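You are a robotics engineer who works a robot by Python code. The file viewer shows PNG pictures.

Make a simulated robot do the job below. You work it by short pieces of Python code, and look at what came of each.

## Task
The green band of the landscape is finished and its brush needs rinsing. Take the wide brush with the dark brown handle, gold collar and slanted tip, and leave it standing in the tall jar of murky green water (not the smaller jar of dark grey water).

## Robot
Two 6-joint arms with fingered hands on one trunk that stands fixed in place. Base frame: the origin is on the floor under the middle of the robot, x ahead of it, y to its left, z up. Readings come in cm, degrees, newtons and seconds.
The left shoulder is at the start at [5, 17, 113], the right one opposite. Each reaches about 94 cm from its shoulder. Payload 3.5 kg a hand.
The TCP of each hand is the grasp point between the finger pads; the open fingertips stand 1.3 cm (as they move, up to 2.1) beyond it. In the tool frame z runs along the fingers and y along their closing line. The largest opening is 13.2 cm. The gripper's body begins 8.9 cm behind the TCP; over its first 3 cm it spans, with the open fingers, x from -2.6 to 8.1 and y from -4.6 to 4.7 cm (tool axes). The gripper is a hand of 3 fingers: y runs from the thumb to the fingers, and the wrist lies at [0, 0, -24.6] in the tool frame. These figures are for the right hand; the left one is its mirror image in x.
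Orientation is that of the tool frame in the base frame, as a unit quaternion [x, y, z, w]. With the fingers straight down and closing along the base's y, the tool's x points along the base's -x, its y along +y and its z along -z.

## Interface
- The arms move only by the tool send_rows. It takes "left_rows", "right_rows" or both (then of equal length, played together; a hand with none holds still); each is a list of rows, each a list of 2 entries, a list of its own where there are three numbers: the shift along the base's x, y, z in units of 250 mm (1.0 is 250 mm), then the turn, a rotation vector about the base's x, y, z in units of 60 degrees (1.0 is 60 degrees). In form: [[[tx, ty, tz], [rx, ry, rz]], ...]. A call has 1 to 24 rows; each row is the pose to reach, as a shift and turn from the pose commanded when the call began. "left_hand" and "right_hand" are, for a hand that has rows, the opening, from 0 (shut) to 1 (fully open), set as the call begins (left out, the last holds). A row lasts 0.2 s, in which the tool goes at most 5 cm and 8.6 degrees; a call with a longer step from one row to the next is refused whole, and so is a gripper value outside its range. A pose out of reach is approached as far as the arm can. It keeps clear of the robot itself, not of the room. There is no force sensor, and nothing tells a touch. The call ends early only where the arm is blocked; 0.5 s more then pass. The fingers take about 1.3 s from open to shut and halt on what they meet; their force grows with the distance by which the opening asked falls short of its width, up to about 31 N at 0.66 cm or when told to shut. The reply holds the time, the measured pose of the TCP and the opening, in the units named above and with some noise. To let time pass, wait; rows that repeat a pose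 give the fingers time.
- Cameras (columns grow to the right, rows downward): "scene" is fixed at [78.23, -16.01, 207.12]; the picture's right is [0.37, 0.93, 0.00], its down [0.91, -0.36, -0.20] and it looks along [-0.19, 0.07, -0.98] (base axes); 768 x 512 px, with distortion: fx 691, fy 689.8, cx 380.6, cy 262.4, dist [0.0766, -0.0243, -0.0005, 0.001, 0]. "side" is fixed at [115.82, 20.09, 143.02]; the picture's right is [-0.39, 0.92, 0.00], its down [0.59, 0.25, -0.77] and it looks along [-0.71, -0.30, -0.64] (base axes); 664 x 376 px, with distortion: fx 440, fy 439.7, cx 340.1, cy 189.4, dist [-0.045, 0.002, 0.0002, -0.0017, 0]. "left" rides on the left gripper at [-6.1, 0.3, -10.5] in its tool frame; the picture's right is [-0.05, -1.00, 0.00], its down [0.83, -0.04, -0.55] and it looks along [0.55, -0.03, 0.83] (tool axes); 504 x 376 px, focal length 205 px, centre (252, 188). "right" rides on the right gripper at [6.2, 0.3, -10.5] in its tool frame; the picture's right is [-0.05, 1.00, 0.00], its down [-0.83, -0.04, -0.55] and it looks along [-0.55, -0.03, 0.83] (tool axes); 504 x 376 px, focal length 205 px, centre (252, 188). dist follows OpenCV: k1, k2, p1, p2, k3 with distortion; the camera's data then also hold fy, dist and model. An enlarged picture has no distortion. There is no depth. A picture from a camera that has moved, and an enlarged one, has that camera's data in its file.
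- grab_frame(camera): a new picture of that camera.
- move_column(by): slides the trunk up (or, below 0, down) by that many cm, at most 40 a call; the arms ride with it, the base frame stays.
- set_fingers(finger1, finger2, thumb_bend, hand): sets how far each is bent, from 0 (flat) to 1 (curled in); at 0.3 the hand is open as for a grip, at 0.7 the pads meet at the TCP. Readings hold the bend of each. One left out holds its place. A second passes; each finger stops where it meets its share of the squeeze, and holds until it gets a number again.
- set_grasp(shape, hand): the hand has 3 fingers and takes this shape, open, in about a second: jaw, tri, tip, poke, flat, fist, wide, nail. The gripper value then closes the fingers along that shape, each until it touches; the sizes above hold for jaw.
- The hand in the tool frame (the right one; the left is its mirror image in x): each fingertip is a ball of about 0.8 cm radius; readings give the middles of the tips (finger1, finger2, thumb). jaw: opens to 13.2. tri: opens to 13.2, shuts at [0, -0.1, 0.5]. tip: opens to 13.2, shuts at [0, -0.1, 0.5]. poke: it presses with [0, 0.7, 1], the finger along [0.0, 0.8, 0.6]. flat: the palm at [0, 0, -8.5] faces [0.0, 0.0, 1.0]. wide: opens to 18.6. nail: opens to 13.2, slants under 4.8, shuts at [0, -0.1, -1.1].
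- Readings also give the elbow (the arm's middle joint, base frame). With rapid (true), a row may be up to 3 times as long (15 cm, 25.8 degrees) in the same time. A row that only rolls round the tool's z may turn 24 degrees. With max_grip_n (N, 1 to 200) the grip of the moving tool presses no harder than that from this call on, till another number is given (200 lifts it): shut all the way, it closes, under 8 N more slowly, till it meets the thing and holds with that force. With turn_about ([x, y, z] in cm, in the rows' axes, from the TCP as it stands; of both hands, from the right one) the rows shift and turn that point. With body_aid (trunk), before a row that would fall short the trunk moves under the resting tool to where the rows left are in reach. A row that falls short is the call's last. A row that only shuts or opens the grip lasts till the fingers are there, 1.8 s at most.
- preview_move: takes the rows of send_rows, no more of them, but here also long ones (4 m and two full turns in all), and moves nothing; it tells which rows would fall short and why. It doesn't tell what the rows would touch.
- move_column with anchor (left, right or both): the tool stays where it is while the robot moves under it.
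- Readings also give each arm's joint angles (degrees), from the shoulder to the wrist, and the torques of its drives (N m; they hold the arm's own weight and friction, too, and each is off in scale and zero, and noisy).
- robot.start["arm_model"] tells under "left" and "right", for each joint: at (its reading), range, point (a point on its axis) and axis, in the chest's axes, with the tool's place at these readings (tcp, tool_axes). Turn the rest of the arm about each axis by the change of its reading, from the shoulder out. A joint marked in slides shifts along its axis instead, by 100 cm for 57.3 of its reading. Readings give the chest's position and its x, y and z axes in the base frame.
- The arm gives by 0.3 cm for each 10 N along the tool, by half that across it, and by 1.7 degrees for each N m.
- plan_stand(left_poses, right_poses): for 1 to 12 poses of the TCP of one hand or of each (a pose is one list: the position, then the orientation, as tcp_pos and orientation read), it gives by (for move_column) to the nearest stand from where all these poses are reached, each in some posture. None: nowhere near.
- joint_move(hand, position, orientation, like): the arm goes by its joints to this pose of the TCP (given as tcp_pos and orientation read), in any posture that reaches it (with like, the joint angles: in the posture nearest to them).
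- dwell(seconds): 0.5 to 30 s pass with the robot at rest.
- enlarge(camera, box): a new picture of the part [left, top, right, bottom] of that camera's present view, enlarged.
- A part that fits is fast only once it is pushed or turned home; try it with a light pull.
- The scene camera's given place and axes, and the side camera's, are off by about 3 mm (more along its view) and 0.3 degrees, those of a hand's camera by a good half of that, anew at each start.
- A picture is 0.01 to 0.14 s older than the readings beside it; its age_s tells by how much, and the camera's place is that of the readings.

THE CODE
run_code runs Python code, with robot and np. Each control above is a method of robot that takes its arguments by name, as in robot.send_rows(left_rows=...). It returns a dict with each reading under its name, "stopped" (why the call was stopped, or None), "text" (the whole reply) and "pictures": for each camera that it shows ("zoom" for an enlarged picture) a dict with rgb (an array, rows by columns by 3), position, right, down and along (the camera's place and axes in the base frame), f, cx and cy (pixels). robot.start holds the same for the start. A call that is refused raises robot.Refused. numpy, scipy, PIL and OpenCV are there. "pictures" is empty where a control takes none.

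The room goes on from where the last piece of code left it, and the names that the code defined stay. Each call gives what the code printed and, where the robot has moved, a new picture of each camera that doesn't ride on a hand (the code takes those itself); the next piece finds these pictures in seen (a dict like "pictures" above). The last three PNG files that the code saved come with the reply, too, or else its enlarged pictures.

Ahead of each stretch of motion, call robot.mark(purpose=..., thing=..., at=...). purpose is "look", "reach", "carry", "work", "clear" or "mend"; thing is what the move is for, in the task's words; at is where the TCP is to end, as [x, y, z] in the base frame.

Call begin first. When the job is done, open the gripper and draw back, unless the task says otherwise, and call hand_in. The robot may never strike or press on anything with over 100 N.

Request:
begin()

```text
The code runs in /workdir/runs/start0.
time_s: 0.0
left_tcp_pos: [50.55, 19.06, 109.49]
left_orientation: [0.0, 1.0, 0.0, 0.0]
left_finger_gap: 13.16
left_shape: jaw
left_bend: [0.3, 0.3, 0.3]
left_fingertips: [[-1.18, 7.4, 0.46], [1.15, 7.34, 0.51], [-0.06, -7.52, 0.39]]
left_joint angles: [2.6, 115.0, 0.0, 4.7, 0.0, -115.0, 87.3]
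left_joint torques: [-0.09, 9.71, 0.13, 10.12, 0.05, 0.0, 0.1]
left_elbow: [41.18, 18.51, 129.74]
right_tcp_pos: [58.43, -33.79, 112.35]
right_orientation: [0.0, 1.0, 0.001, -0.001]
right_finger_gap: 13.19
right_shape: jaw
right_bend: [0.3, 0.3, 0.3]
right_fingertips: [[1.18, 7.4, 0.46], [-1.19, 7.47, 0.54], [0.02, -7.48, 0.38]]
right_joint angles: [17.5, 113.2, 0.0, 10.8, 0.1, -113.2, -107.4]
right_joint torques: [-0.23, 13.97, -1.39, 8.85, 0.17, 0.11, 0.1]
right_elbow: [49.75, -30.83, 133.28]
trunk travel left (down, up): [-61.5, 9.5]
chest position: [0.15, 0.1, 112.89]
chest axes: [[1.0, -0.0002, -0.0009], [0.0002, 1.0, 0.0002], [0.0009, -0.0002, 1.0]]
at 0 s; pictures: scene, side
```

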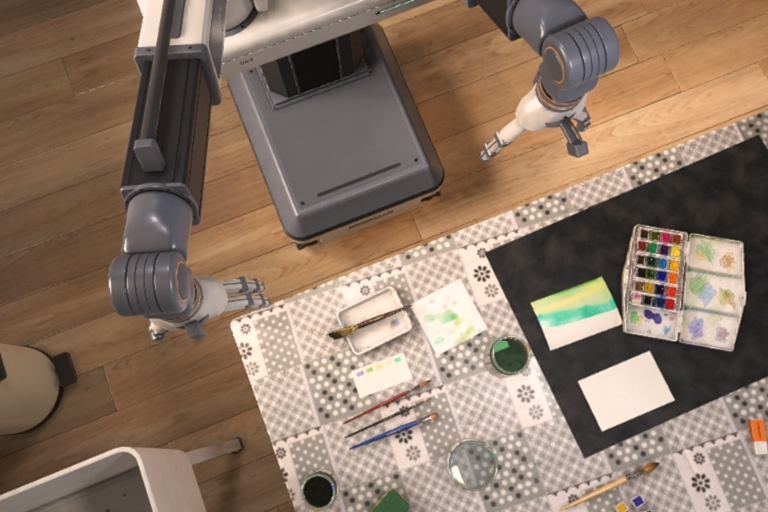

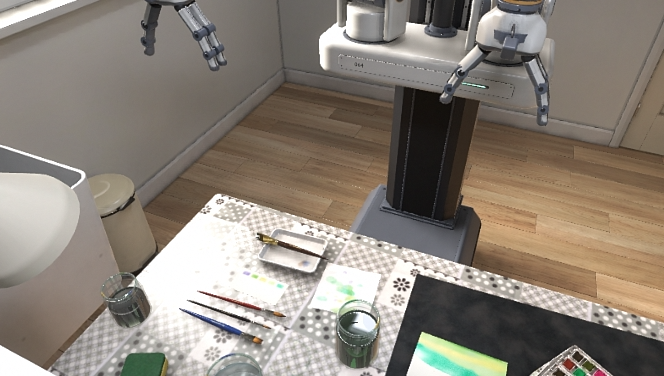

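```python
from PIL import Image
import json
print(robot.start.keys())
print(robot.start['arm_model'])
for k,v in robot.start['pictures'].items():
    print(k,{a:b for a,b in v.items() if a!='rgb'})
Z={}
def zoom(cam,box,name):
    r=robot.enlarge(camera=cam,box=box)
    p=r['pictures']['zoom']; Z[name]=p
    Image.fromarray(p['rgb']).save(name+'.png')
    print(name,p['rgb'].shape,{a:b for a,b in p.items() if a!='rgb'})
    return p
zoom('scene',[315,270,435,370],'s_brush')
zoom('side',[240,210,350,290],'d_brush')
zoom('side',[305,280,410,376],'d_jar')
```

```text
dict_keys(['stopped', 'text', 'time_s', 'left_tcp_pos', 'left_orientation', 'left_finger_gap', 'left_shape', 'left_bend', 'left_fingertips', 'left_joint angles', 'left_joint torques', 'left_elbow', 'right_tcp_pos', 'right_orientation', 'right_finger_gap', 'right_shape', 'right_bend', 'right_fingertips', 'right_joint angles', 'right_joint torques', 'right_elbow', 'trunk travel left (down, up)', 'chest position', 'chest axes', 'pictures', 'arm_model'])
{'left': {'at': [2.64, 115.01, 0.0, 4.7, 0.0, -115.01, 87.35], 'range': [[-107.0, 107.0], [38.0, 138.0], [0.0, 0.0], [0.0, 16.0], [-164.0, 164.0], [-115.0, 115.0], [-172.0, 172.0]], 'point': [[4.91, 17.02, -12.92], [4.9, 17.02, 0.08], [32.05, 18.27, 12.78], [41.27, 18.7, 17.1], [41.27, 18.7, 17.1], [50.32, 19.12, 21.34], [50.33, 19.12, 14.84]], 'axis': [[-0.0009, 0.0002, 1.0], [0.046, -0.9989, 0.0002], [0.0, 0.0, 0.0], [0.9049, 0.0418, 0.4235], [-0.9049, -0.0418, -0.4235], [0.046, -0.9989, 0.0002], [-0.0009, 0.0001, 1.0]], 'slides': [False, False, False, True, False, False, False], 'tcp': [50.34, 19.11, -3.3], 'tool_axes': [[-1.0, 0.0002, -0.0009], [0.0002, 1.0, -0.0001], [0.0009, -0.0001, -1.0]]}, 'right': {'at': [17.49, 113.24, 0.0, 10.79, 0.09, -113.24, -107.44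], 'range': [[-107.0, 107.0], [38.0, 138.0], [0.0, 0.0], [0.0, 16.0], [-164.0, 164.0], [-115.0, 115.0], [-172.0, 172.0]], 'point': [[4.91, -16.98, -12.92], [4.9, -16.98, 0.08], [31.18, -25.26, 11.95], [49.43, -31.01, 20.18], [49.43, -31.01, 20.18], [58.19, -33.77, 24.14], [58.19, -33.76, 17.64]], 'axis': [[0.0009, -0.0002, -1.0], [-0.3005, -0.9538, -0.0001], [0.0, 0.0, 0.0], [0.876, -0.2761, 0.3954], [0.876, -0.2761, 0.3954], [-0.2999, -0.954, -0.0015], [0.0014, 0.0012, -1.0]], 'slides': [False, False, False, True, False, False, False], 'tcp': [58.22, -33.74, -0.5], 'tool_axes': [[-1.0, 0.0002, -0.0014], [0.0002, 1.0, 0.0012], [0.0014, 0.0012, -1.0]]}}
scene {'position': array([ 78.23, -16.01, 207.12]), 'right': array([0.3701, 0.929 , 0.    ]), 'down': array([ 0.9102, -0.3626, -0.2   ]), 'along': array([-0.1858,  0.074 , -0.9798]), 'f': 691.0, 'cx': 380.6, 'cy': 262.4, 'fy': 689.8, 'dist': array([ 0.0766, -0.0243, -0.0005,  0.001 ,  0.    ]), 'model': 'radial', 'age_s': 0.028}
right {'position': array([ 52.31, -33.51, 122.86]), 'right': array([5.040e-02, 9.987e-01, 3.000e-04]), 'down': array([ 0.8311, -0.0421,  0.5546]), 'along': array([ 0.5539, -0.0277, -0.8322]), 'f': 205.1, 'cx': 252.0, 'cy': 188.0, 'age_s': 0.051}
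left {'position': array([ 56.58,  19.56, 119.82]), 'right': array([ 0.0509, -0.9987, -0.0011]), 'down': array([-0.8303, -0.043 ,  0.5556]), 'along': array([-0.555 , -0.0274, -0.8314]), 'f': 205.1, 'cx': 252.0, 'cy': 188.0, 'age_s': 0.034}
side {'position': array([115.82,  20.09, 143.02]), 'right': array([-0.3851,  0.9229,  0.    ]), 'down': array([ 0.5912,  0.2467, -0.7678]), 'along': array([-0.7086, -0.2957, -0.6407]), 'f': 440.0, 'cx': 340.1, 'cy': 189.4, 'fy': 439.7, 'dist': array([-0.045 ,  0.002 ,  0.0002, -0.0017,  0.    ]), 'model': 'radial', 'age_s': 0.043}
s_brush (512, 768, 3) {'position': array([ 78.23, -16.01, 207.12]), 'right': array([0.3701, 0.929 , 0.    ]), 'down': array([ 0.9102, -0.3626, -0.2   ]), 'along': array([-0.1858,  0.074 , -0.9798]), 'f': 3536.2, 'cx': 412.5, 'cy': -39.0, 'age_s': 0.028}
d_brush (377, 664, 3) {'position': array([115.82,  20.09, 143.02]), 'right': array([-0.3851,  0.9229,  0.    ]), 'down': array([ 0.5912,  0.2467, -0.7678]), 'along': array([-0.7086, -0.2957, -0.6407]), 'f': 2060.9, 'cx': 543.7, 'cy': -96.7, 'age_s': 0.043}
d_jar (377, 664, 3) {'position': array([115.82,  20.09, 143.02]), 'right': array([-0.3851,  0.9229,  0.    ]), 'down': array([ 0.5912,  0.2467, -0.7678]), 'along': array([-0.7086, -0.2957, -0.6407]), 'f': 1695.9, 'cx': 263.4, 'cy': -350.0, 'age_s': 0.043}
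at 0 s; pictures: s_brush.png, d_brush.png, d_jar.png
```

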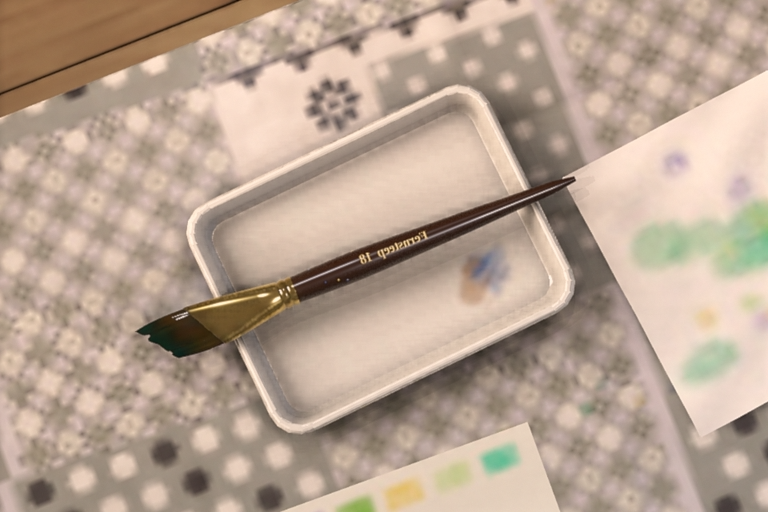

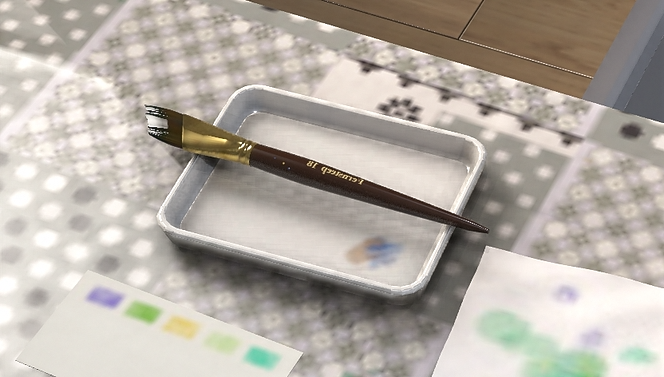

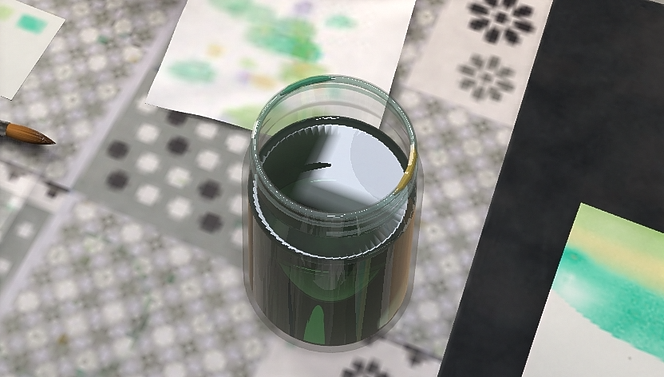

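```python
zoom('scene',[460,315,560,395],'s_jar')
zoom('scene',[290,360,520,512],'s_others')
zoom('side',[80,250,300,376],'d_others')
```

```text
s_jar (512, 768, 3) {'position': array([ 78.23, -16.01, 207.12]), 'right': array([0.3701, 0.929 , 0.    ]), 'down': array([ 0.9102, -0.3626, -0.2   ]), 'along': array([-0.1858,  0.074 , -0.9798]), 'f': 4425.7, 'cx': -440.1, 'cy': -335.7, 'age_s': 0.028}
s_others (512, 768, 3) {'position': array([ 78.23, -16.01, 207.12]), 'right': array([0.3701, 0.929 , 0.    ]), 'down': array([ 0.9102, -0.3626, -0.2   ]), 'along': array([-0.1858,  0.074 , -0.9798]), 'f': 2316.2, 'cx': 302.9, 'cy': -322.7, 'age_s': 0.028}
d_others (377, 664, 3) {'position': array([115.82,  20.09, 143.02]), 'right': array([-0.3851,  0.9229,  0.    ]), 'down': array([ 0.5912,  0.2467, -0.7678]), 'along': array([-0.7086, -0.2957, -0.6407]), 'f': 1272.8, 'cx': 774.0, 'cy': -175.6, 'age_s': 0.043}
at 0 s; pictures: s_jar.png, s_others.png, d_others.png
```

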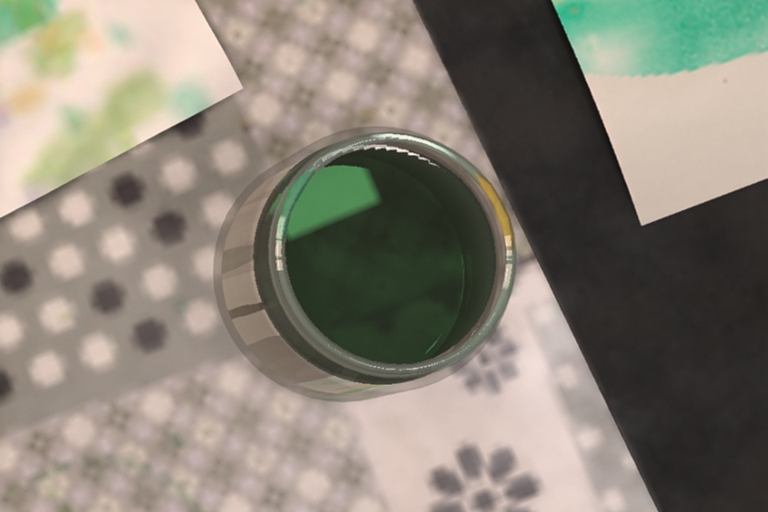

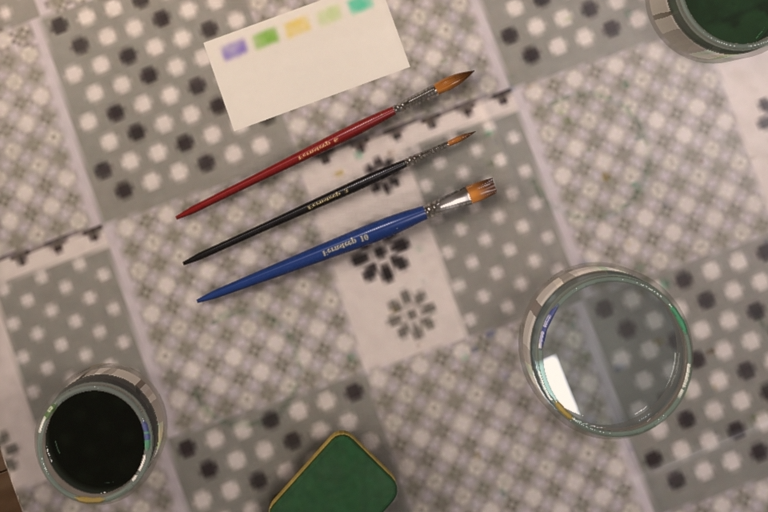

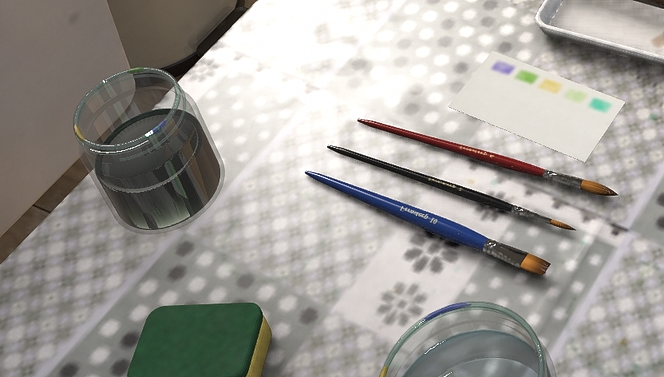

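```python
def ray(p,u,v):
    d=np.array(p['along'])+np.array(p['right'])*(u-p['cx'])/p['f']+np.array(p['down'])*(v-p['cy'])/p['f']
    return np.array(p['position'],float),d/np.linalg.norm(d)
def tri(*obs):
    A=np.zeros((3,3));b=np.zeros(3);R=[]
    for n,u,v in obs:
        o,d=ray(Z[n],u,v);M=np.eye(3)-np.outer(d,d);A+=M;b+=M@o;R.append((o,M))
    x=np.linalg.solve(A,b)
    return x.round(2),[round(float(np.linalg.norm(M@(x-o))),2) for o,M in R]
def onz(n,u,v,z):
    o,d=ray(Z[n],u,v);return (o+d*(z-o[2])/d[2]).round(2)
def proj(p,X):
    d=np.array(X)-p['position'];z=d@p['along']
    return np.array([p['cx']+p['f']*(d@p['right'])/z,p['cy']+p['f']*(d@p['down'])/z])
print('handle end',tri(('s_brush',575,179),('d_brush',489,231)))
print('collar/handle',tri(('s_brush',295,290),('d_brush',250,153)))
print('tip long',tri(('s_brush',136,331),('d_brush',145,105)))
print('tip short',tri(('s_brush',178,357),('d_brush',147,135)))
print('text 18',tri(('s_brush',365,258),('d_brush',312,165)))
print('paper corner',tri(('s_brush',572,176),('d_brush',487,246)))
print('swatch corner',tri(('s_brush',528,423),('d_brush',303,353)))
print('swatch corner2',tri(('s_others',204,43),('d_others',493,53)))
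print('swatch corner3',tri(('s_others',234,131),('d_others',448,107)))
print('painting corner',tri(('s_jar',242,88),('d_jar',411,149)))
print('dish spot',tri(('s_brush',490,265),('d_brush',385,250)))
print('dish corners')
print(tri(('s_brush',192,216),('d_brush',241,87)))
print(tri(('s_brush',467,88),('d_brush',484,143)))
print(tri(('s_brush',570,298),('d_brush',418,290)))
print(tri(('s_brush',287,430),('d_brush',160,220)))
print('jar rim',tri(('s_jar',395,254),('d_jar',335,146)))
print('red end',tri(('s_others',177,217),('d_others',358,121)))
```

```text
handle end (array([63.64, -3.89, 77.39]), [0.26, 0.26])
collar/handle (array([ 63.74, -15.05,  77.67]), [0.34, 0.34])
tip long (array([ 62.91, -20.93,  77.5 ]), [0.24, 0.24])
tip short (array([ 64.4 , -19.88,  77.46]), [0.29, 0.29])
text 18 (array([ 63.57, -12.19,  77.9 ]), [0.26, 0.26])
paper corner (array([63.45, -3.95, 76.25]), [0.39, 0.39])
swatch corner (array([71.24, -8.77, 75.88]), [0.25, 0.25])
swatch corner2 (array([ 70.86, -19.16,  75.6 ]), [0.23, 0.23])
swatch corner3 (array([ 75.99, -19.34,  75.77]), [0.21, 0.21])
painting corner (array([72.44,  8.51, 76.22]), [0.69, 0.69])
dish spot (array([65.34, -7.93, 76.2 ]), [0.28, 0.28])
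dish corners
(array([ 59.77, -17.66,  77.06]), [0.43, 0.43])
(array([58.93, -6.27, 77.13]), [0.21, 0.21])
(array([67.52, -5.55, 77.07]), [0.07, 0.07])
(array([ 68.26, -17.07,  77.13]), [0.2, 0.2])
jar rim (array([79.01,  8.04, 85.57]), [0.26, 0.26])
red end (array([ 79.19, -23.97,  75.87]), [0.24, 0.24])
at 0 s; pictures: none, as the robot has not moved
```

```python
def grab(cam,name):
    r=robot.grab_frame(camera=cam);p=r['pictures'][cam];Z[name]=p
    Image.fromarray(p['rgb']).save(name+'.png');return p
p=grab('right','r0');q=grab('left','l0')
for X in [(63.6,-3.9,77.4),(63,-21,77.5),(79,8,85.6),(79,8,75.7)]:
    print(X,proj(p,X),proj(q,X))
```

```text
(63.6, -3.9, 77.4) [394.81759533 107.05260073] [404.68762099   6.13109938]
(63, -21, 77.5) [313.633812  108.4711708] [508.15091511  18.19951999]
(79, 8, 85.6) [448.59350831 186.94371621] [ 411.86433716 -278.51998081]
(79, 8, 75.7) [417.95262085 165.81284278] [ 358.3686419  -168.08548356]
at 0 s; pictures: r0.png, l0.png
```

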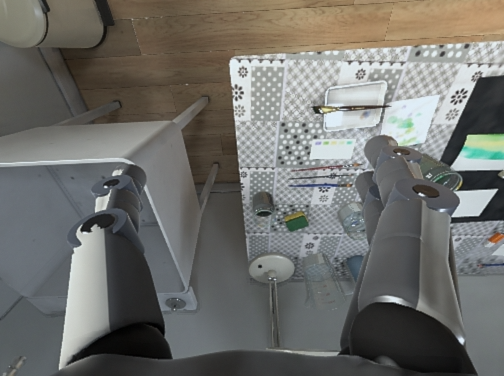

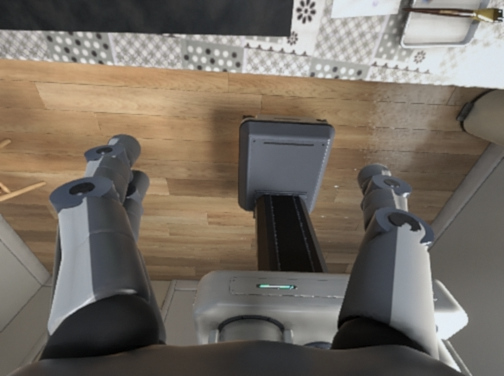

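```python
zoom('right',[305,75,405,150],'r0_brush')
zoom('left',[390,0,504,70],'l0_brush')
zoom('right',[220,130,480,376],'r0_wide')
```

```text
r0_brush (376, 504, 3) {'position': array([ 52.31, -33.51, 122.86]), 'right': array([5.040e-02, 9.987e-01, 3.000e-04]), 'down': array([ 0.8311, -0.0421,  0.5546]), 'along': array([ 0.5539, -0.0277, -0.8322]), 'f': 1028.1, 'cx': -264.4, 'cy': 566.5, 'age_s': 0.051}
l0_brush (376, 504, 3) {'position': array([ 56.58,  19.56, 119.82]), 'right': array([ 0.0509, -0.9987, -0.0011]), 'down': array([-0.8303, -0.043 ,  0.5556]), 'along': array([-0.555 , -0.0274, -0.8314]), 'f': 906.7, 'cx': -610.1, 'cy': 831.2, 'age_s': 0.034}
r0_wide (376, 504, 3) {'position': array([ 52.31, -33.51, 122.86]), 'right': array([5.040e-02, 9.987e-01, 3.000e-04]), 'down': array([ 0.8311, -0.0421,  0.5546]), 'along': array([ 0.5539, -0.0277, -0.8322]), 'f': 313.5, 'cx': 118.8, 'cy': 88.7, 'age_s': 0.051}
at 0 s; pictures: r0_brush.png, l0_brush.png, r0_wide.png
```

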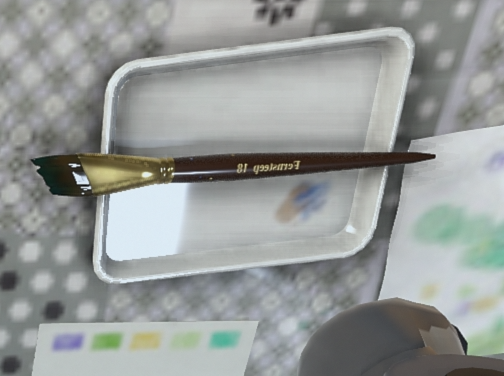

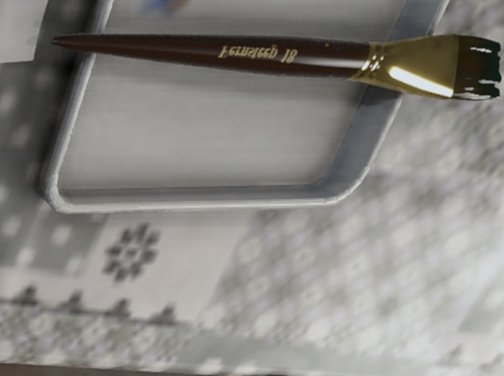

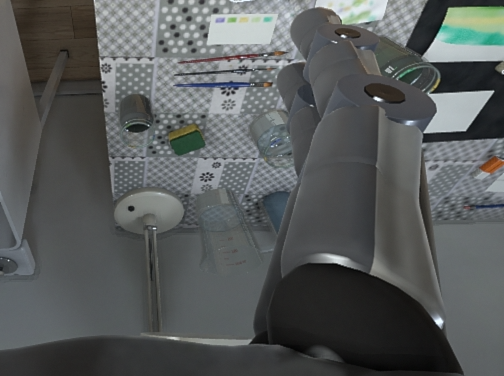

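```python
print('handle end',tri(('r0_brush',436,157),('l0_brush',52,41)), tri(('r0_brush',436,157),('l0_brush',52,41),('s_brush',575,179),('d_brush',489,231)))
print('collar',tri(('r0_brush',174,170),('l0_brush',368,62)), tri(('r0_brush',174,170),('l0_brush',368,62),('s_brush',295,290),('d_brush',250,153)))
print('text18',tri(('r0_brush',243,168),('l0_brush',288,56)))
print('flower',tri(('l0_brush',131,252),('s_brush',333,104),('d_brush',400,107)))
print('dish corner',tri(('r0_brush',408,32),('l0_brush',52,205)),tri(('r0_brush',114,70),('l0_brush',345,198)))
print('swatch corner',tri(('r0_brush',258,321),('s_brush',528,423),('d_brush',303,353)))
print('swatch corner2',tri(('r0_brush',39,323),('s_others',204,43),('d_others',493,53)))
print('spot',tri(('r0_brush',312,198),('s_brush',490,265),('d_brush',385,250)))
for z in (77.0,77.5):
  print(z,[onz('r0_brush',*uv,z) for uv in [(30,159),(50,194),(174,170),(436,157)]])
print('rim inner right side', [onz('s_brush',*uv,77.0) for uv in [(478,108),(520,188),(535,215),(560,270)]])
print('rim outer right side', [onz('s_brush',*uv,77.0) for uv in [(485,100),(529,185),(543,211),(572,270)]])
```

```text
handle end (array([63.48, -4.09, 76.58]), [0.14, 0.14]) (array([63.44, -4.01, 76.82]), [0.24, 0.15, 0.38, 0.27])
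collar (array([ 63.35, -15.41,  77.17]), [0.09, 0.09]) (array([ 63.45, -15.27,  77.19]), [0.14, 0.21, 0.48, 0.33])
text18 (array([ 63.4 , -12.47,  77.11]), [0.12, 0.12])
flower (array([ 57.28, -11.06,  75.66]), [0.22, 0.17, 0.37])
dish corner (array([58.67, -6.54, 76.19]), [0.09, 0.09]) (array([ 59.5 , -18.15,  75.98]), [0.1, 0.1])
swatch corner (array([71.09, -9.  , 75.28]), [0.31, 0.46, 0.2])
swatch corner2 (array([ 70.73, -19.44,  75.09]), [0.32, 0.45, 0.15])
spot (array([65.23, -8.14, 75.72]), [0.32, 0.47, 0.19])
77.0 [array([ 62.73, -21.52,  77.  ]), array([ 64.22, -20.5 ,  77.  ]), array([ 63.48, -15.34,  77.  ]), array([63.51, -4.35, 77.  ])]
77.5 [array([ 62.61, -21.65,  77.5 ]), array([ 64.09, -20.65,  77.5 ]), array([ 63.36, -15.54,  77.5 ]), array([63.39, -4.67, 77.5 ])]
rim inner right side [array([59.65, -5.98, 77.  ]), array([63.01, -5.66, 77.  ]), array([64.15, -5.52, 77.  ]), array([66.38, -5.43, 77.  ])]
rim outer right side [array([59.46, -5.63, 77.  ]), array([63.03, -5.31, 77.  ]), array([64.12, -5.19, 77.  ]), array([66.54, -5.02, 77.  ])]
at 0 s; pictures: none, as the robot has not moved
```

```python
from scipy.spatial.transform import Rotation as Rot, Slerp
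cmdP=np.array(robot.start['right_tcp_pos'],float); cmdR=Rot.from_quat([0,1,0,0])
def frame(x,z):
    x=np.array(x,float);z=np.array(z,float);z/=np.linalg.norm(z);x-=z*(x@z);x/=np.linalg.norm(x)
    return Rot.from_matrix(np.c_[x,np.cross(z,x),z])
def mkrows(poses):
    return [[list(map(float,(P-cmdP)/25)),list(map(float,(R*cmdR.inv()).as_rotvec(degrees=True)/60))] for P,R in poses]
def steps(poses):
    pp=[(cmdP,cmdR)]+list(poses)
    return max(np.linalg.norm(a[0]-b[0]) for a,b in zip(pp,pp[1:])),max(np.degrees((a[1]*b[1].inv()).magnitude()) for a,b in zip(pp,pp[1:]))
def ease(s): return s*s*(3-2*s)
def line(P,R,n,P0=None,R0=None):
    P0=cmdP if P0 is None else P0;R0=cmdR if R0 is None else R0
    sl=Slerp([0,1],Rot.concatenate([R0,R]))
    return [(P0+(np.array(P)-P0)*ease(i/n),sl(ease(i/n))) for i in range(1,n+1)]
def show(r):
    for k in ['stopped','time_s','right_tcp_pos','right_orientation','right_finger_gap','right_fingertips','right_bend','right_joint angles','chest position']: print(k,r.get(k))
def go(poses,**kw):
    global cmdP,cmdR,last
    r=robot.send_rows(right_rows=mkrows(poses),**kw);last=r
    cmdP,cmdR=np.array(poses[-1][0],float),poses[-1][1]
    show(r);return r
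Rg=frame([0,1,0],[0,0,-1])
def Rjar(yaw,t):
    y,t=np.radians([yaw,t]);return frame([0,0,1],[np.cos(y)*np.cos(t),np.sin(y)*np.cos(t),-np.sin(t)])
hover=np.array([63.45,-8.8,84.5])
ps=line(hover,Rg,17);print(steps(ps))
print(robot.preview_move(right_rows=mkrows(ps))['text'])
for yaw in (45,55,65):
    ps=[(hover,Rg),(np.array([63.45,-8.8,77.6]),Rg),(np.array([63.45,-8.8,86]),Rg)]+line([79,8,101],Rjar(yaw,10),12,np.array([63.45,-8.8,86]),Rg)+[(np.array([79.5,8.8,88]),Rjar(yaw,15))]
    print(yaw,robot.preview_move(right_rows=mkrows(ps))['text'])
```

```text
(np.float64(3.327344580726371), np.float64(7.932017097496445))
every row is in reach
right fingertips at the last pose, as now bent (base frame): [[70.7, -7.6, 84.0], [70.7, -10.0, 84.0], [55.8, -8.8, 84.1]]
45 every row is in reach
right fingertips at the last pose, as now bent (base frame): [[85.2, 4.1, 89.0], [84.7, 3.7, 86.7], [74.4, 14.4, 87.9]]
55 every row is in reach
right fingertips at the last pose, as now bent (base frame): [[85.9, 5.2, 89.0], [85.5, 4.7, 86.7], [73.5, 13.5, 87.9]]
65 every row is in reach
right fingertips at the last pose, as now bent (base frame): [[86.4, 6.4, 89.0], [86.2, 5.8, 86.7], [72.8, 12.4, 87.9]]
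at 0 s; pictures: scene, side
```

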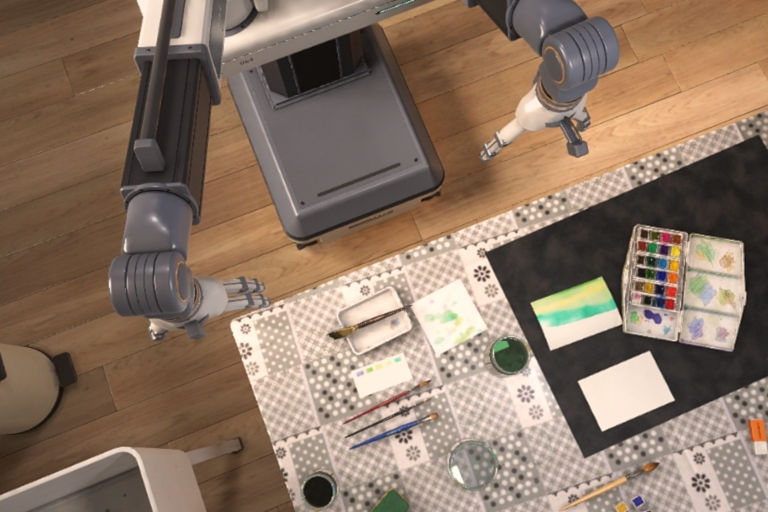

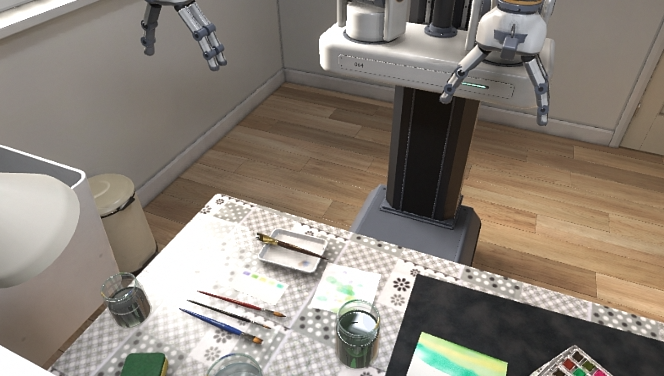

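```python
zoom('right',[405,140,485,200],'r0_jar')
robot.mark(purpose='reach',thing='wide brush with the dark brown handle',at=[63.45,-8.8,77.8])
r=go(line(hover,Rg,17),right_hand=0.22)
grab('right','r1')
zoom('right',[152,90,352,240],'r1_brush')
```

```text
r0_jar (376, 504, 3) {'position': array([ 52.31, -33.51, 122.86]), 'right': array([5.040e-02, 9.987e-01, 3.000e-04]), 'down': array([ 0.8311, -0.0421,  0.5546]), 'along': array([ 0.5539, -0.0277, -0.8322]), 'f': 1285.2, 'cx': -957.5, 'cy': 300.8, 'age_s': 0.051}
stopped None
time_s 3.9
right_tcp_pos [63.29, -8.73, 84.41]
right_orientation [0.708, 0.706, -0.001, 0.0]
right_finger_gap 2.92
right_fingertips [[1.17, 2.33, 0.54], [-1.23, 2.27, 0.47], [0.05, -2.48, 0.47]]
right_bend [0.61, 0.61, 0.61]
right_joint angles [-8.1, 86.3, 0.0, 9.7, -0.1, -86.3, 8.4]
chest position [0.16, 0.14, 112.89]
r1_brush (376, 504, 3) {'position': array([63.78, -2.59, 94.84]), 'right': array([ 0.9985, -0.0543, -0.0011]), 'down': array([-0.0445, -0.8292,  0.5572]), 'along': array([-0.0312, -0.5563, -0.8304]), 'f': 514.1, 'cx': 252.0, 'cy': 245.7, 'age_s': 0.021}
at 4 s; pictures: scene, side, r0_jar.png, r1.png, r1_brush.png
```

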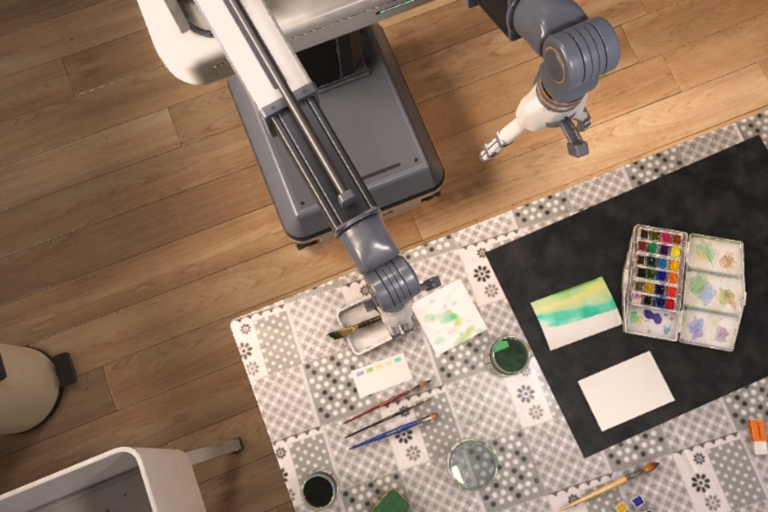

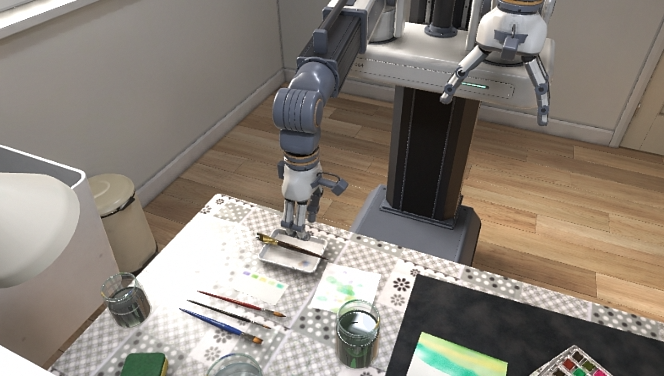

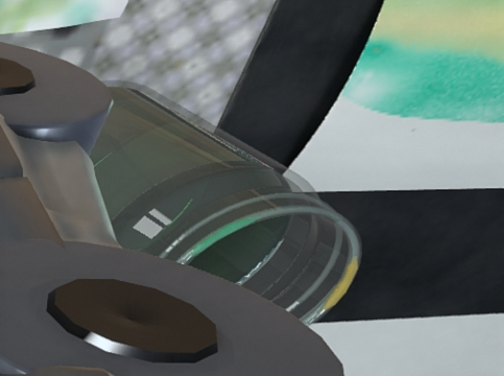

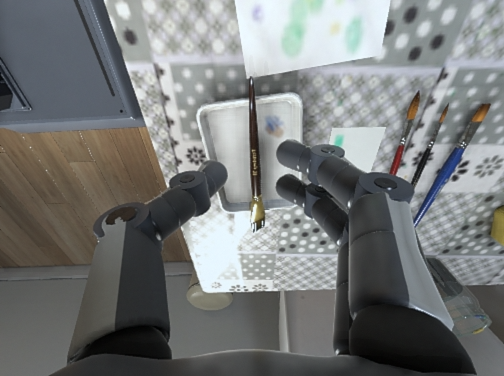

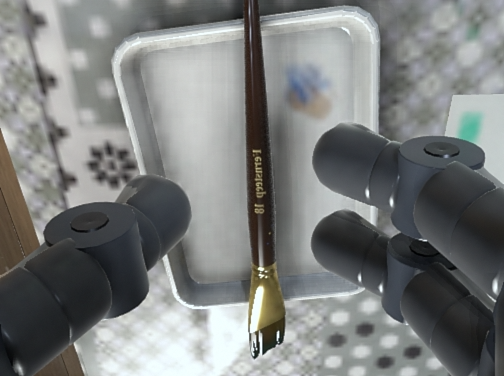

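```python
zoom('right',[202,65,322,155],'r1_a')
zoom('right',[202,150,322,240],'r1_b')
zoom('side',[240,190,350,290],'d1')
```

```text
r1_a (376, 504, 3) {'position': array([63.78, -2.59, 94.84]), 'right': array([ 0.9985, -0.0543, -0.0011]), 'down': array([-0.0445, -0.8292,  0.5572]), 'along': array([-0.0312, -0.5563, -0.8304]), 'f': 856.8, 'cx': 210.2, 'cy': 513.9, 'age_s': 0.021}
r1_b (376, 504, 3) {'position': array([63.78, -2.59, 94.84]), 'right': array([ 0.9985, -0.0543, -0.0011]), 'down': array([-0.0445, -0.8292,  0.5572]), 'along': array([-0.0312, -0.5563, -0.8304]), 'f': 856.8, 'cx': 210.2, 'cy': 158.8, 'age_s': 0.021}
d1 (377, 664, 3) {'position': array([115.82,  20.09, 143.02]), 'right': array([-0.3851,  0.9229,  0.    ]), 'down': array([ 0.5912,  0.2467, -0.7678]), 'along': array([-0.7086, -0.2957, -0.6407]), 'f': 1650.1, 'cx': 501.5, 'cy': -2.3, 'age_s': 0.047}
at 4 s; pictures: r1_a.png, r1_b.png, d1.png
```

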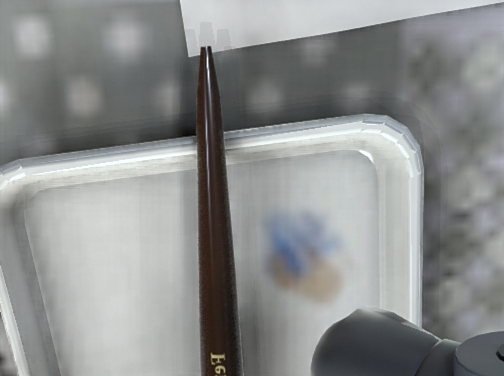

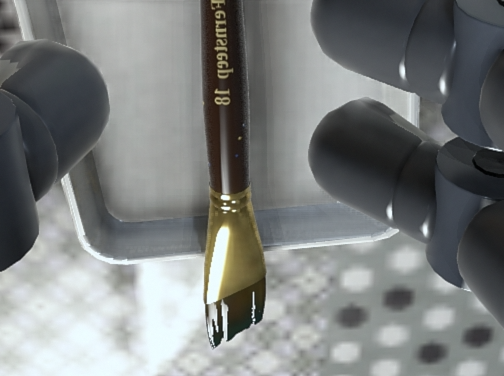

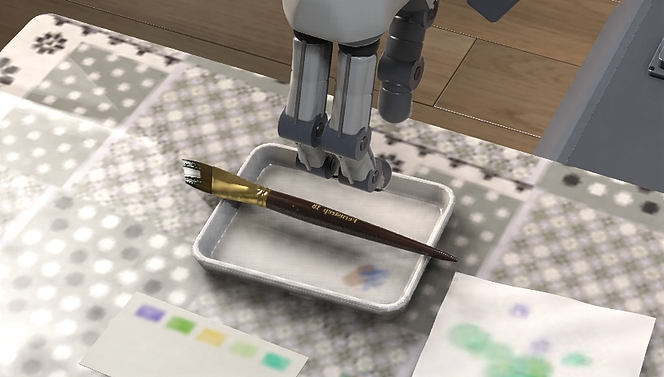

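```python
from scipy.optimize import least_squares
pts={
'end':[('s_brush',575,179),('d_brush',489,231),('r0_brush',436,157),('l0_brush',52,41),('r1_a',206,46)],
'collar':[('s_brush',295,290),('d_brush',250,153),('r0_brush',174,170),('l0_brush',368,62),('r1_b',229,189)],
't18':[('s_brush',365,258),('d_brush',312,165),('r0_brush',243,168),('l0_brush',288,56),('r1_b',222,97)],
'paper':[('d_brush',487,246),('r0_brush',410,140),('l0_brush',33,61),('r1_a',189,57)],
'spot':[('s_brush',490,265),('d_brush',385,250),('r0_brush',312,198),('r1_a',298,245)],
'flower':[('l0_brush',131,252),('s_brush',333,104),('d_brush',400,107),('r1_brush',112,163)],
'sw1':[('r0_brush',258,321),('s_brush',528,423),('d_brush',303,353),('r1_brush',452,94)],
'sw2':[('r0_brush',39,323),('s_others',204,43),('d_others',493,53)],
'tip':[('s_brush',136,331),('d_brush',145,105),('r0_brush',30,159),('r1_b',213,349)],
'paper2':[('s_brush',700,436),('d_jar',146,103),('r0_brush',378,299)],
'paper3':[('s_jar',242,88),('r0_jar',121,17)],
'paint':[('s_jar',641,225),('r0_jar',318,192)],
'red':[('s_others',177,217),('d_others',358,121),('r0_wide',180,61)],
'redtip':[('s_others',473,71),('d_others',619,194),('r1',419,91)],
'bluetip':[('s_others',198,301),('d_others',305,173),('r0_wide',175,85)],
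}
def camid(n): return {'s':0,'d':1,'r':2,'l':3}[n[0]]
def corr(n,c):
    p=dict(Z[n]);M=np.c_[p['right'],p['down'],p['along']];k=c[camid(n)]
    p['position']=p['position']+M@k[:3];M2=M@Rot.from_rotvec(np.radians(k[3:])).as_matrix()
    p['right'],p['down'],p['along']=M2.T;return p
def solve(pts):
    names=list(pts);X0=np.array([tri(*pts[n])[0] for n in names])
    sig=np.array([[.25,.25,.4,.25,.25,.25]]*2+[[.15,.15,.22,.15,.15,.15]]*2)
    def res(x,v=False):
        c=x[:24].reshape(4,6);X=x[24:].reshape(-1,3);o=list((c/sig).ravel())
        for n,Xi in zip(names,X):
            for im,u,w in pts[n]:
                p=corr(im,c);e=proj(p,Xi)-[u,w];dist=np.linalg.norm(Xi-p['position'])
                s=np.hypot(1.5,0.05*p['f']/dist);o+=list(e/s)
                if v and np.abs(e/s).max()>2: print('  res',n,im,e.round(1))
        return np.array(o)
    s=least_squares(res,np.r_[np.zeros(24),X0.ravel()],loss='soft_l1');res(s.x,True)
    C=np.sqrt(np.diag(np.linalg.inv(s.jac.T@s.jac)))[24:].reshape(-1,3)
    for n,Xi,ci in zip(names,s.x[24:].reshape(-1,3),C):print(n,Xi.round(2),ci.round(2))
    print(s.x[:24].reshape(4,6).round(2));return s.x[:24].reshape(4,6)
CC=solve(pts)
```

```text
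res collar d_brush [ 3.1 -4.4]
  res collar l0_brush [-4.2 -1.7]
  res flower d_brush [0.1 5.2]
  res paper2 r0_brush [-12.3  67.3]
  res paint s_jar [  0.5 -27.8]
end [63.53 -4.22 76.6 ] [0.07 0.07 0.23]
collar [ 63.51 -15.48  77.04] [0.08 0.09 0.23]
t18 [ 63.45 -12.6   77.17] [0.07 0.08 0.22]
paper [63.16 -4.55 75.08] [0.07 0.08 0.23]
spot [65.33 -8.36 75.47] [0.08 0.08 0.24]
flower [ 57.34 -11.44  75.04] [0.1  0.12 0.27]
sw1 [71.14 -9.21 74.98] [0.07 0.08 0.23]
sw2 [ 70.8  -19.69  74.77] [0.09 0.1  0.26]
tip [ 62.76 -21.47  76.72] [0.07 0.09 0.22]
paper2 [73.85 -3.36 74.9 ] [0.14 0.11 0.3 ]
paper3 [72.87  7.41 75.12] [0.11 0.12 0.31]
paint [80.12 16.7  77.12] [0.14 0.15 0.33]
red [ 79.16 -24.49  75.05] [0.11 0.13 0.31]
redtip [77.82 -6.16 75.54] [0.09 0.1  0.24]
bluetip [ 83.8  -25.02  75.22] [0.11 0.13 0.3 ]
[[-0.08  0.03 -0.08 -0.13 -0.22 -0.1 ]
 [ 0.01  0.06  0.01 -0.14  0.    0.08]
 [-0.04 -0.02  0.01  0.02 -0.03  0.01]
 [ 0.06 -0.04 -0.15  0.04  0.04 -0.01]]
at 4 s; pictures: none, as the robot has not moved
```

```python
pts['paper2']=pts['paper2'][:2]; del pts['paint']
CC=solve(pts)
Zc={n:corr(n,CC) for n in Z}
def onzc(n,u,v,z):
    o,d=ray(Zc[n],u,v);return (o+d*(z-o[2])/d[2]).round(2)
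print('rim inner',[onzc('r1_a',u,v,76.25) for u,v in [(100,162),(190,148),(240,141),(330,129)]])
print('floor edge',[onzc('r1_a',u,v,75.4) for u,v in [(100,180),(190,168),(240,162),(330,151)]])
print('handle edges')
for v,(a,b) in [(130,(197,223)),(200,(198,230)),(280,(200,236)),(360,(201,240))]:
    print(onzc('r1_a',a,v,76.65),onzc('r1_a',b,v,76.65))
# handle axis from silhouettes in side-on views
for n,uv in [('r0_brush',(340,162)),('l0_brush',(160,47)),('s_brush',(460,222)),('d_brush',(400,201))]:
    o,d=ray(Zc[n],*uv);print(n,(o+d*(63.5-o[0])/d[0]).round(2))
rim={'s_jar':[(276,255),(395,130),(516,254),(395,378),(310,166),(481,167),(480,342),(310,342)],
     'd_jar':[(251,146),(335,74),(417,150),(333,221),(276,94),(392,97),(393,200),(275,198)],
     'r0_jar':[(362,255),(290,198),(335,208),(325,313),(230,215)]}
def rres(x):
    o=[]
    for n,L in rim.items():
        for u,v in L:
            oo,d=ray(Zc[n],u,v);P=oo+d*(x[2]-oo[2])/d[2];o.append(np.linalg.norm(P[:2]-x[:2])-x[3])
    return o
s=least_squares(rres,[79,8,85,3.3]);print(s.x.round(2),np.round(s.fun,2))
J=s.x
from PIL import ImageDraw
ims=[]
for n in rim:
    im=Image.fromarray(Z[n]['rgb']).copy();dr=ImageDraw.Draw(im)
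    for z,rr,col in [(J[2],J[3],'red'),(75.0,3.7,'cyan')]:
        for a in np.linspace(0,2*np.pi,50):
            u,v=proj(Zc[n],[J[0]+rr*np.cos(a),J[1]+rr*np.sin(a),z]);dr.ellipse([u-1,v-1,u+1,v+1],fill=col)
    im.save('ov_'+n+'.png')
```

```text
res collar d_brush [ 3.2 -4.3]
  res collar l0_brush [-3.9 -1.8]
  res flower d_brush [0.2 5.1]
end [63.52 -4.22 76.58] [0.07 0.08 0.23]
collar [ 63.5  -15.48  77.03] [0.08 0.09 0.23]
t18 [ 63.45 -12.6   77.16] [0.07 0.08 0.22]
paper [63.15 -4.55 75.06] [0.07 0.08 0.23]
spot [65.31 -8.36 75.45] [0.08 0.08 0.23]
flower [ 57.33 -11.44  75.03] [0.1  0.11 0.27]
sw1 [71.14 -9.22 74.96] [0.07 0.08 0.23]
sw2 [ 70.78 -19.71  74.79] [0.09 0.09 0.26]
tip [ 62.76 -21.47  76.73] [0.07 0.09 0.22]
paper2 [73.97 -3.44 74.97] [0.1  0.09 0.28]
paper3 [72.87  7.43 75.1 ] [0.1  0.12 0.3 ]
red [ 79.13 -24.54  75.04] [0.11 0.13 0.31]
redtip [77.83 -6.19 75.52] [0.09 0.1  0.24]
bluetip [ 83.77 -25.08  75.22] [0.11 0.13 0.31]
[[-0.08  0.04 -0.12 -0.13 -0.2   0.1 ]
 [-0.02  0.07 -0.03 -0.14  0.03  0.18]
 [-0.07 -0.03  0.01  0.    0.03 -0.06]
 [ 0.06 -0.04 -0.13  0.03  0.05 -0.01]]
rim inner [array([61.24, -6.23, 76.25]), array([63.09, -6.06, 76.25]), array([64.11, -5.98, 76.25]), array([65.92, -5.85, 76.25])]
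floor edge [array([61.08, -6.76, 75.4 ]), array([63.04, -6.62, 75.4 ]), array([64.11, -6.56, 75.4 ]), array([66.03, -6.44, 75.4 ])]
handle edges
[63.27 -5.66 76.65] [63.78 -5.69 76.65]
[63.2  -6.99 76.65] [63.86 -7.02 76.65]
[63.15 -8.66 76.65] [63.92 -8.7  76.65]
[ 63.06 -10.51  76.65] [ 63.94 -10.56  76.65]
r0_brush [63.5  -8.33 76.79]
l0_brush [63.5  -8.01 76.87]
s_brush [63.5  -8.86 77.18]
d_brush [63.5  -8.41 76.65]
[78.96  7.74 84.83  3.36] [-0.14  0.01  0.01  0.04 -0.12  0.07 -0.03  0.03 -0.02  0.01 -0.13 -0.01
 -0.01 -0.09 -0.11  0.    0.07  0.13 -0.05  0.14  0.19]
at 4 s; pictures: ov_s_jar.png, ov_d_jar.png, ov_r0_jar.png
```

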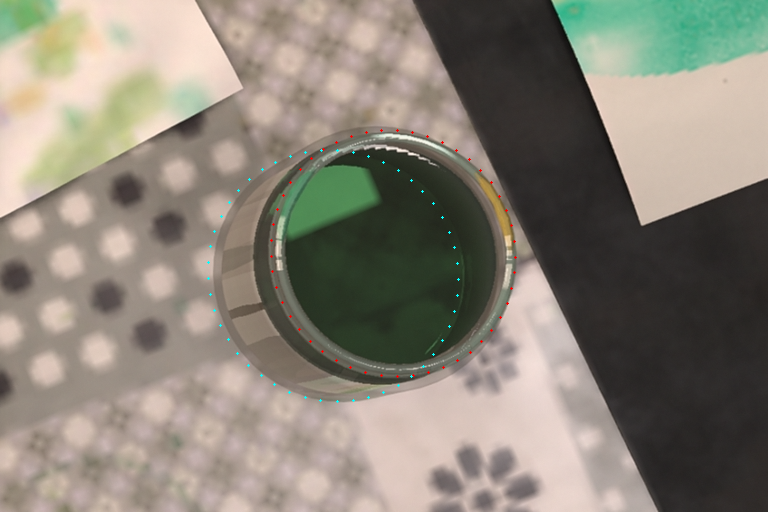

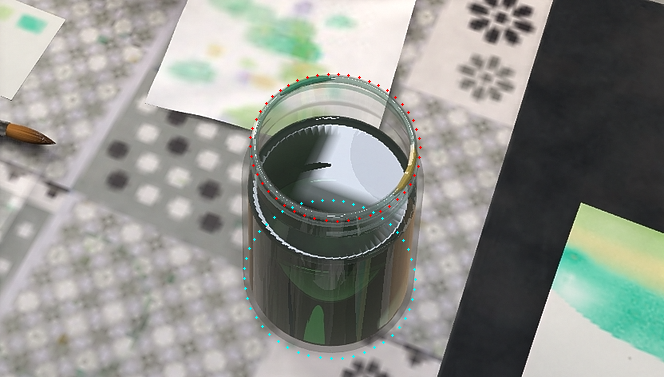

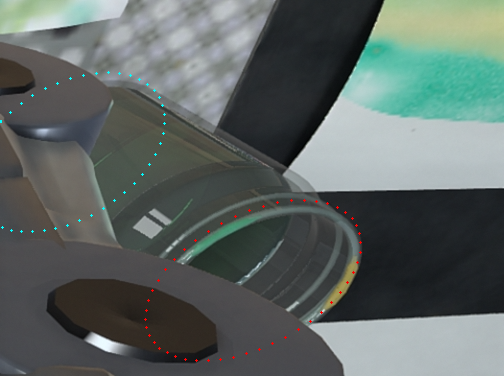

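```python
r=go(line([63.62,-8.45,77.3],Rg,6))
grab('right','r2')
zoom('right',[182,120,322,240],'r2_a')
zoom('side',[240,200,350,290],'d2')
```

```text
stopped None
time_s 6.1
right_tcp_pos [63.66, -8.52, 77.32]
right_orientation [0.708, 0.707, 0.0, 0.001]
right_finger_gap 2.92
right_fingertips [[1.17, 2.33, 0.54], [-1.23, 2.27, 0.47], [0.05, -2.48, 0.47]]
right_bend [0.61, 0.61, 0.61]
right_joint angles [-8.4, 79.5, 0.0, 10.3, -0.1, -79.5, 8.5]
chest position [0.16, 0.13, 112.89]
r2_a (376, 504, 3) {'position': array([63.9 , -2.13, 87.88]), 'right': array([ 0.9987, -0.052 ,  0.001 ]), 'down': array([-0.0438, -0.8296,  0.5566]), 'along': array([-0.0281, -0.556 , -0.8308]), 'f': 642.6, 'cx': 252.0, 'cy': 213.1, 'age_s': 0.024}
d2 (377, 664, 3) {'position': array([115.82,  20.09, 143.02]), 'right': array([-0.3851,  0.9229,  0.    ]), 'down': array([ 0.5912,  0.2467, -0.7678]), 'along': array([-0.7086, -0.2957, -0.6407]), 'f': 1832.7, 'cx': 520.2, 'cy': -44.2, 'age_s': 0.05}
at 6 s; pictures: scene, side, r2.png, r2_a.png, d2.png
```

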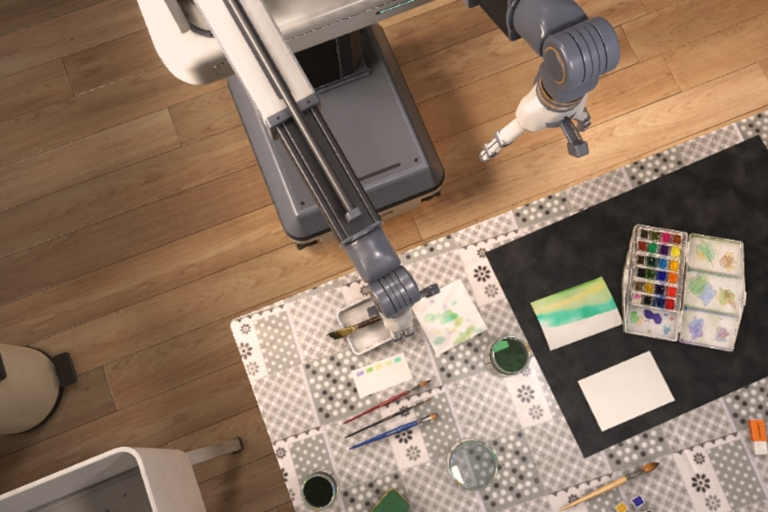

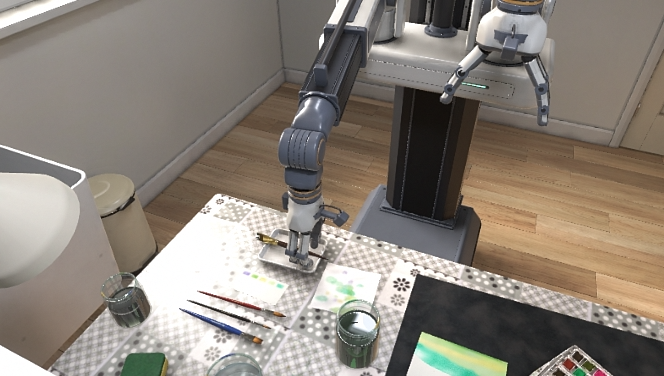

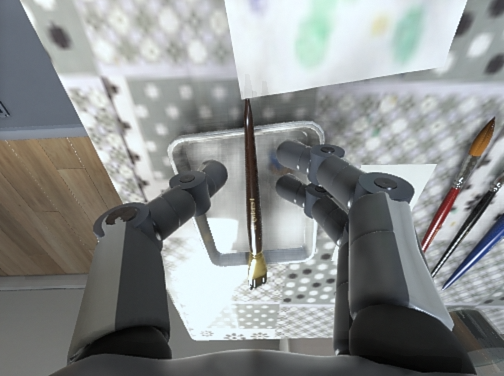

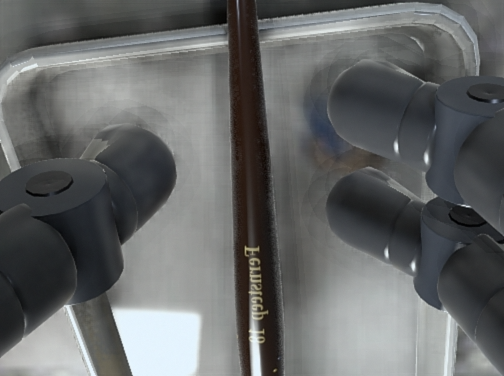

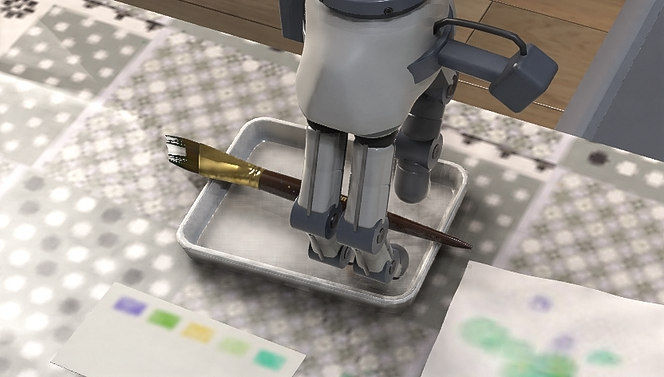

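```python
print(tri(('r2_a',257,330),('r1_b',222,97)), tri(('r2_a',257,330),('r1_b',222,97),('r0_brush',243,168)))
print(tri(('r2',246.5,99),('r1_a',206,46),('r0_brush',436,157)))
r=go([(cmdP,cmdR)],right_hand=0.0,max_grip_n=8)
grab('right','r3')
zoom('right',[182,120,322,240],'r3_a')
zoom('side',[240,200,350,290],'d3')
```

```text
(array([ 63.48, -12.92,  76.75]), [0.01, 0.01]) (array([ 63.49, -12.55,  77.23]), [0.07, 0.08, 0.02])
(array([63.56, -4.19, 76.75]), [0.06, 0.05, 0.01])
stopped None
time_s 7.6
right_tcp_pos [63.66, -8.51, 77.36]
right_orientation [0.708, 0.707, 0.0, 0.001]
right_finger_gap 0.26
right_fingertips [[1.17, 1.0, 0.39], [-1.18, 1.17, 0.63], [-0.04, -1.15, 0.44]]
right_bend [0.69, 0.68, 0.69]
right_joint angles [-8.4, 79.6, 0.0, 10.3, -0.1, -79.5, 8.5]
chest position [0.15, 0.14, 112.89]
r3_a (376, 504, 3) {'position': array([63.9 , -2.11, 87.92]), 'right': array([ 0.9987, -0.0519,  0.001 ]), 'down': array([-0.0437, -0.8295,  0.5567]), 'along': array([-0.028 , -0.5561, -0.8307]), 'f': 642.6, 'cx': 252.0, 'cy': 213.1, 'age_s': 0.025}
d3 (377, 664, 3) {'position': array([115.82,  20.09, 143.02]), 'right': array([-0.3851,  0.9229,  0.    ]), 'down': array([ 0.5912,  0.2467, -0.7678]), 'along': array([-0.7086, -0.2957, -0.6407]), 'f': 1832.7, 'cx': 520.2, 'cy': -44.2, 'age_s': 0.051}
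at 8 s; pictures: scene, side, r3.png, r3_a.png, d3.png
```

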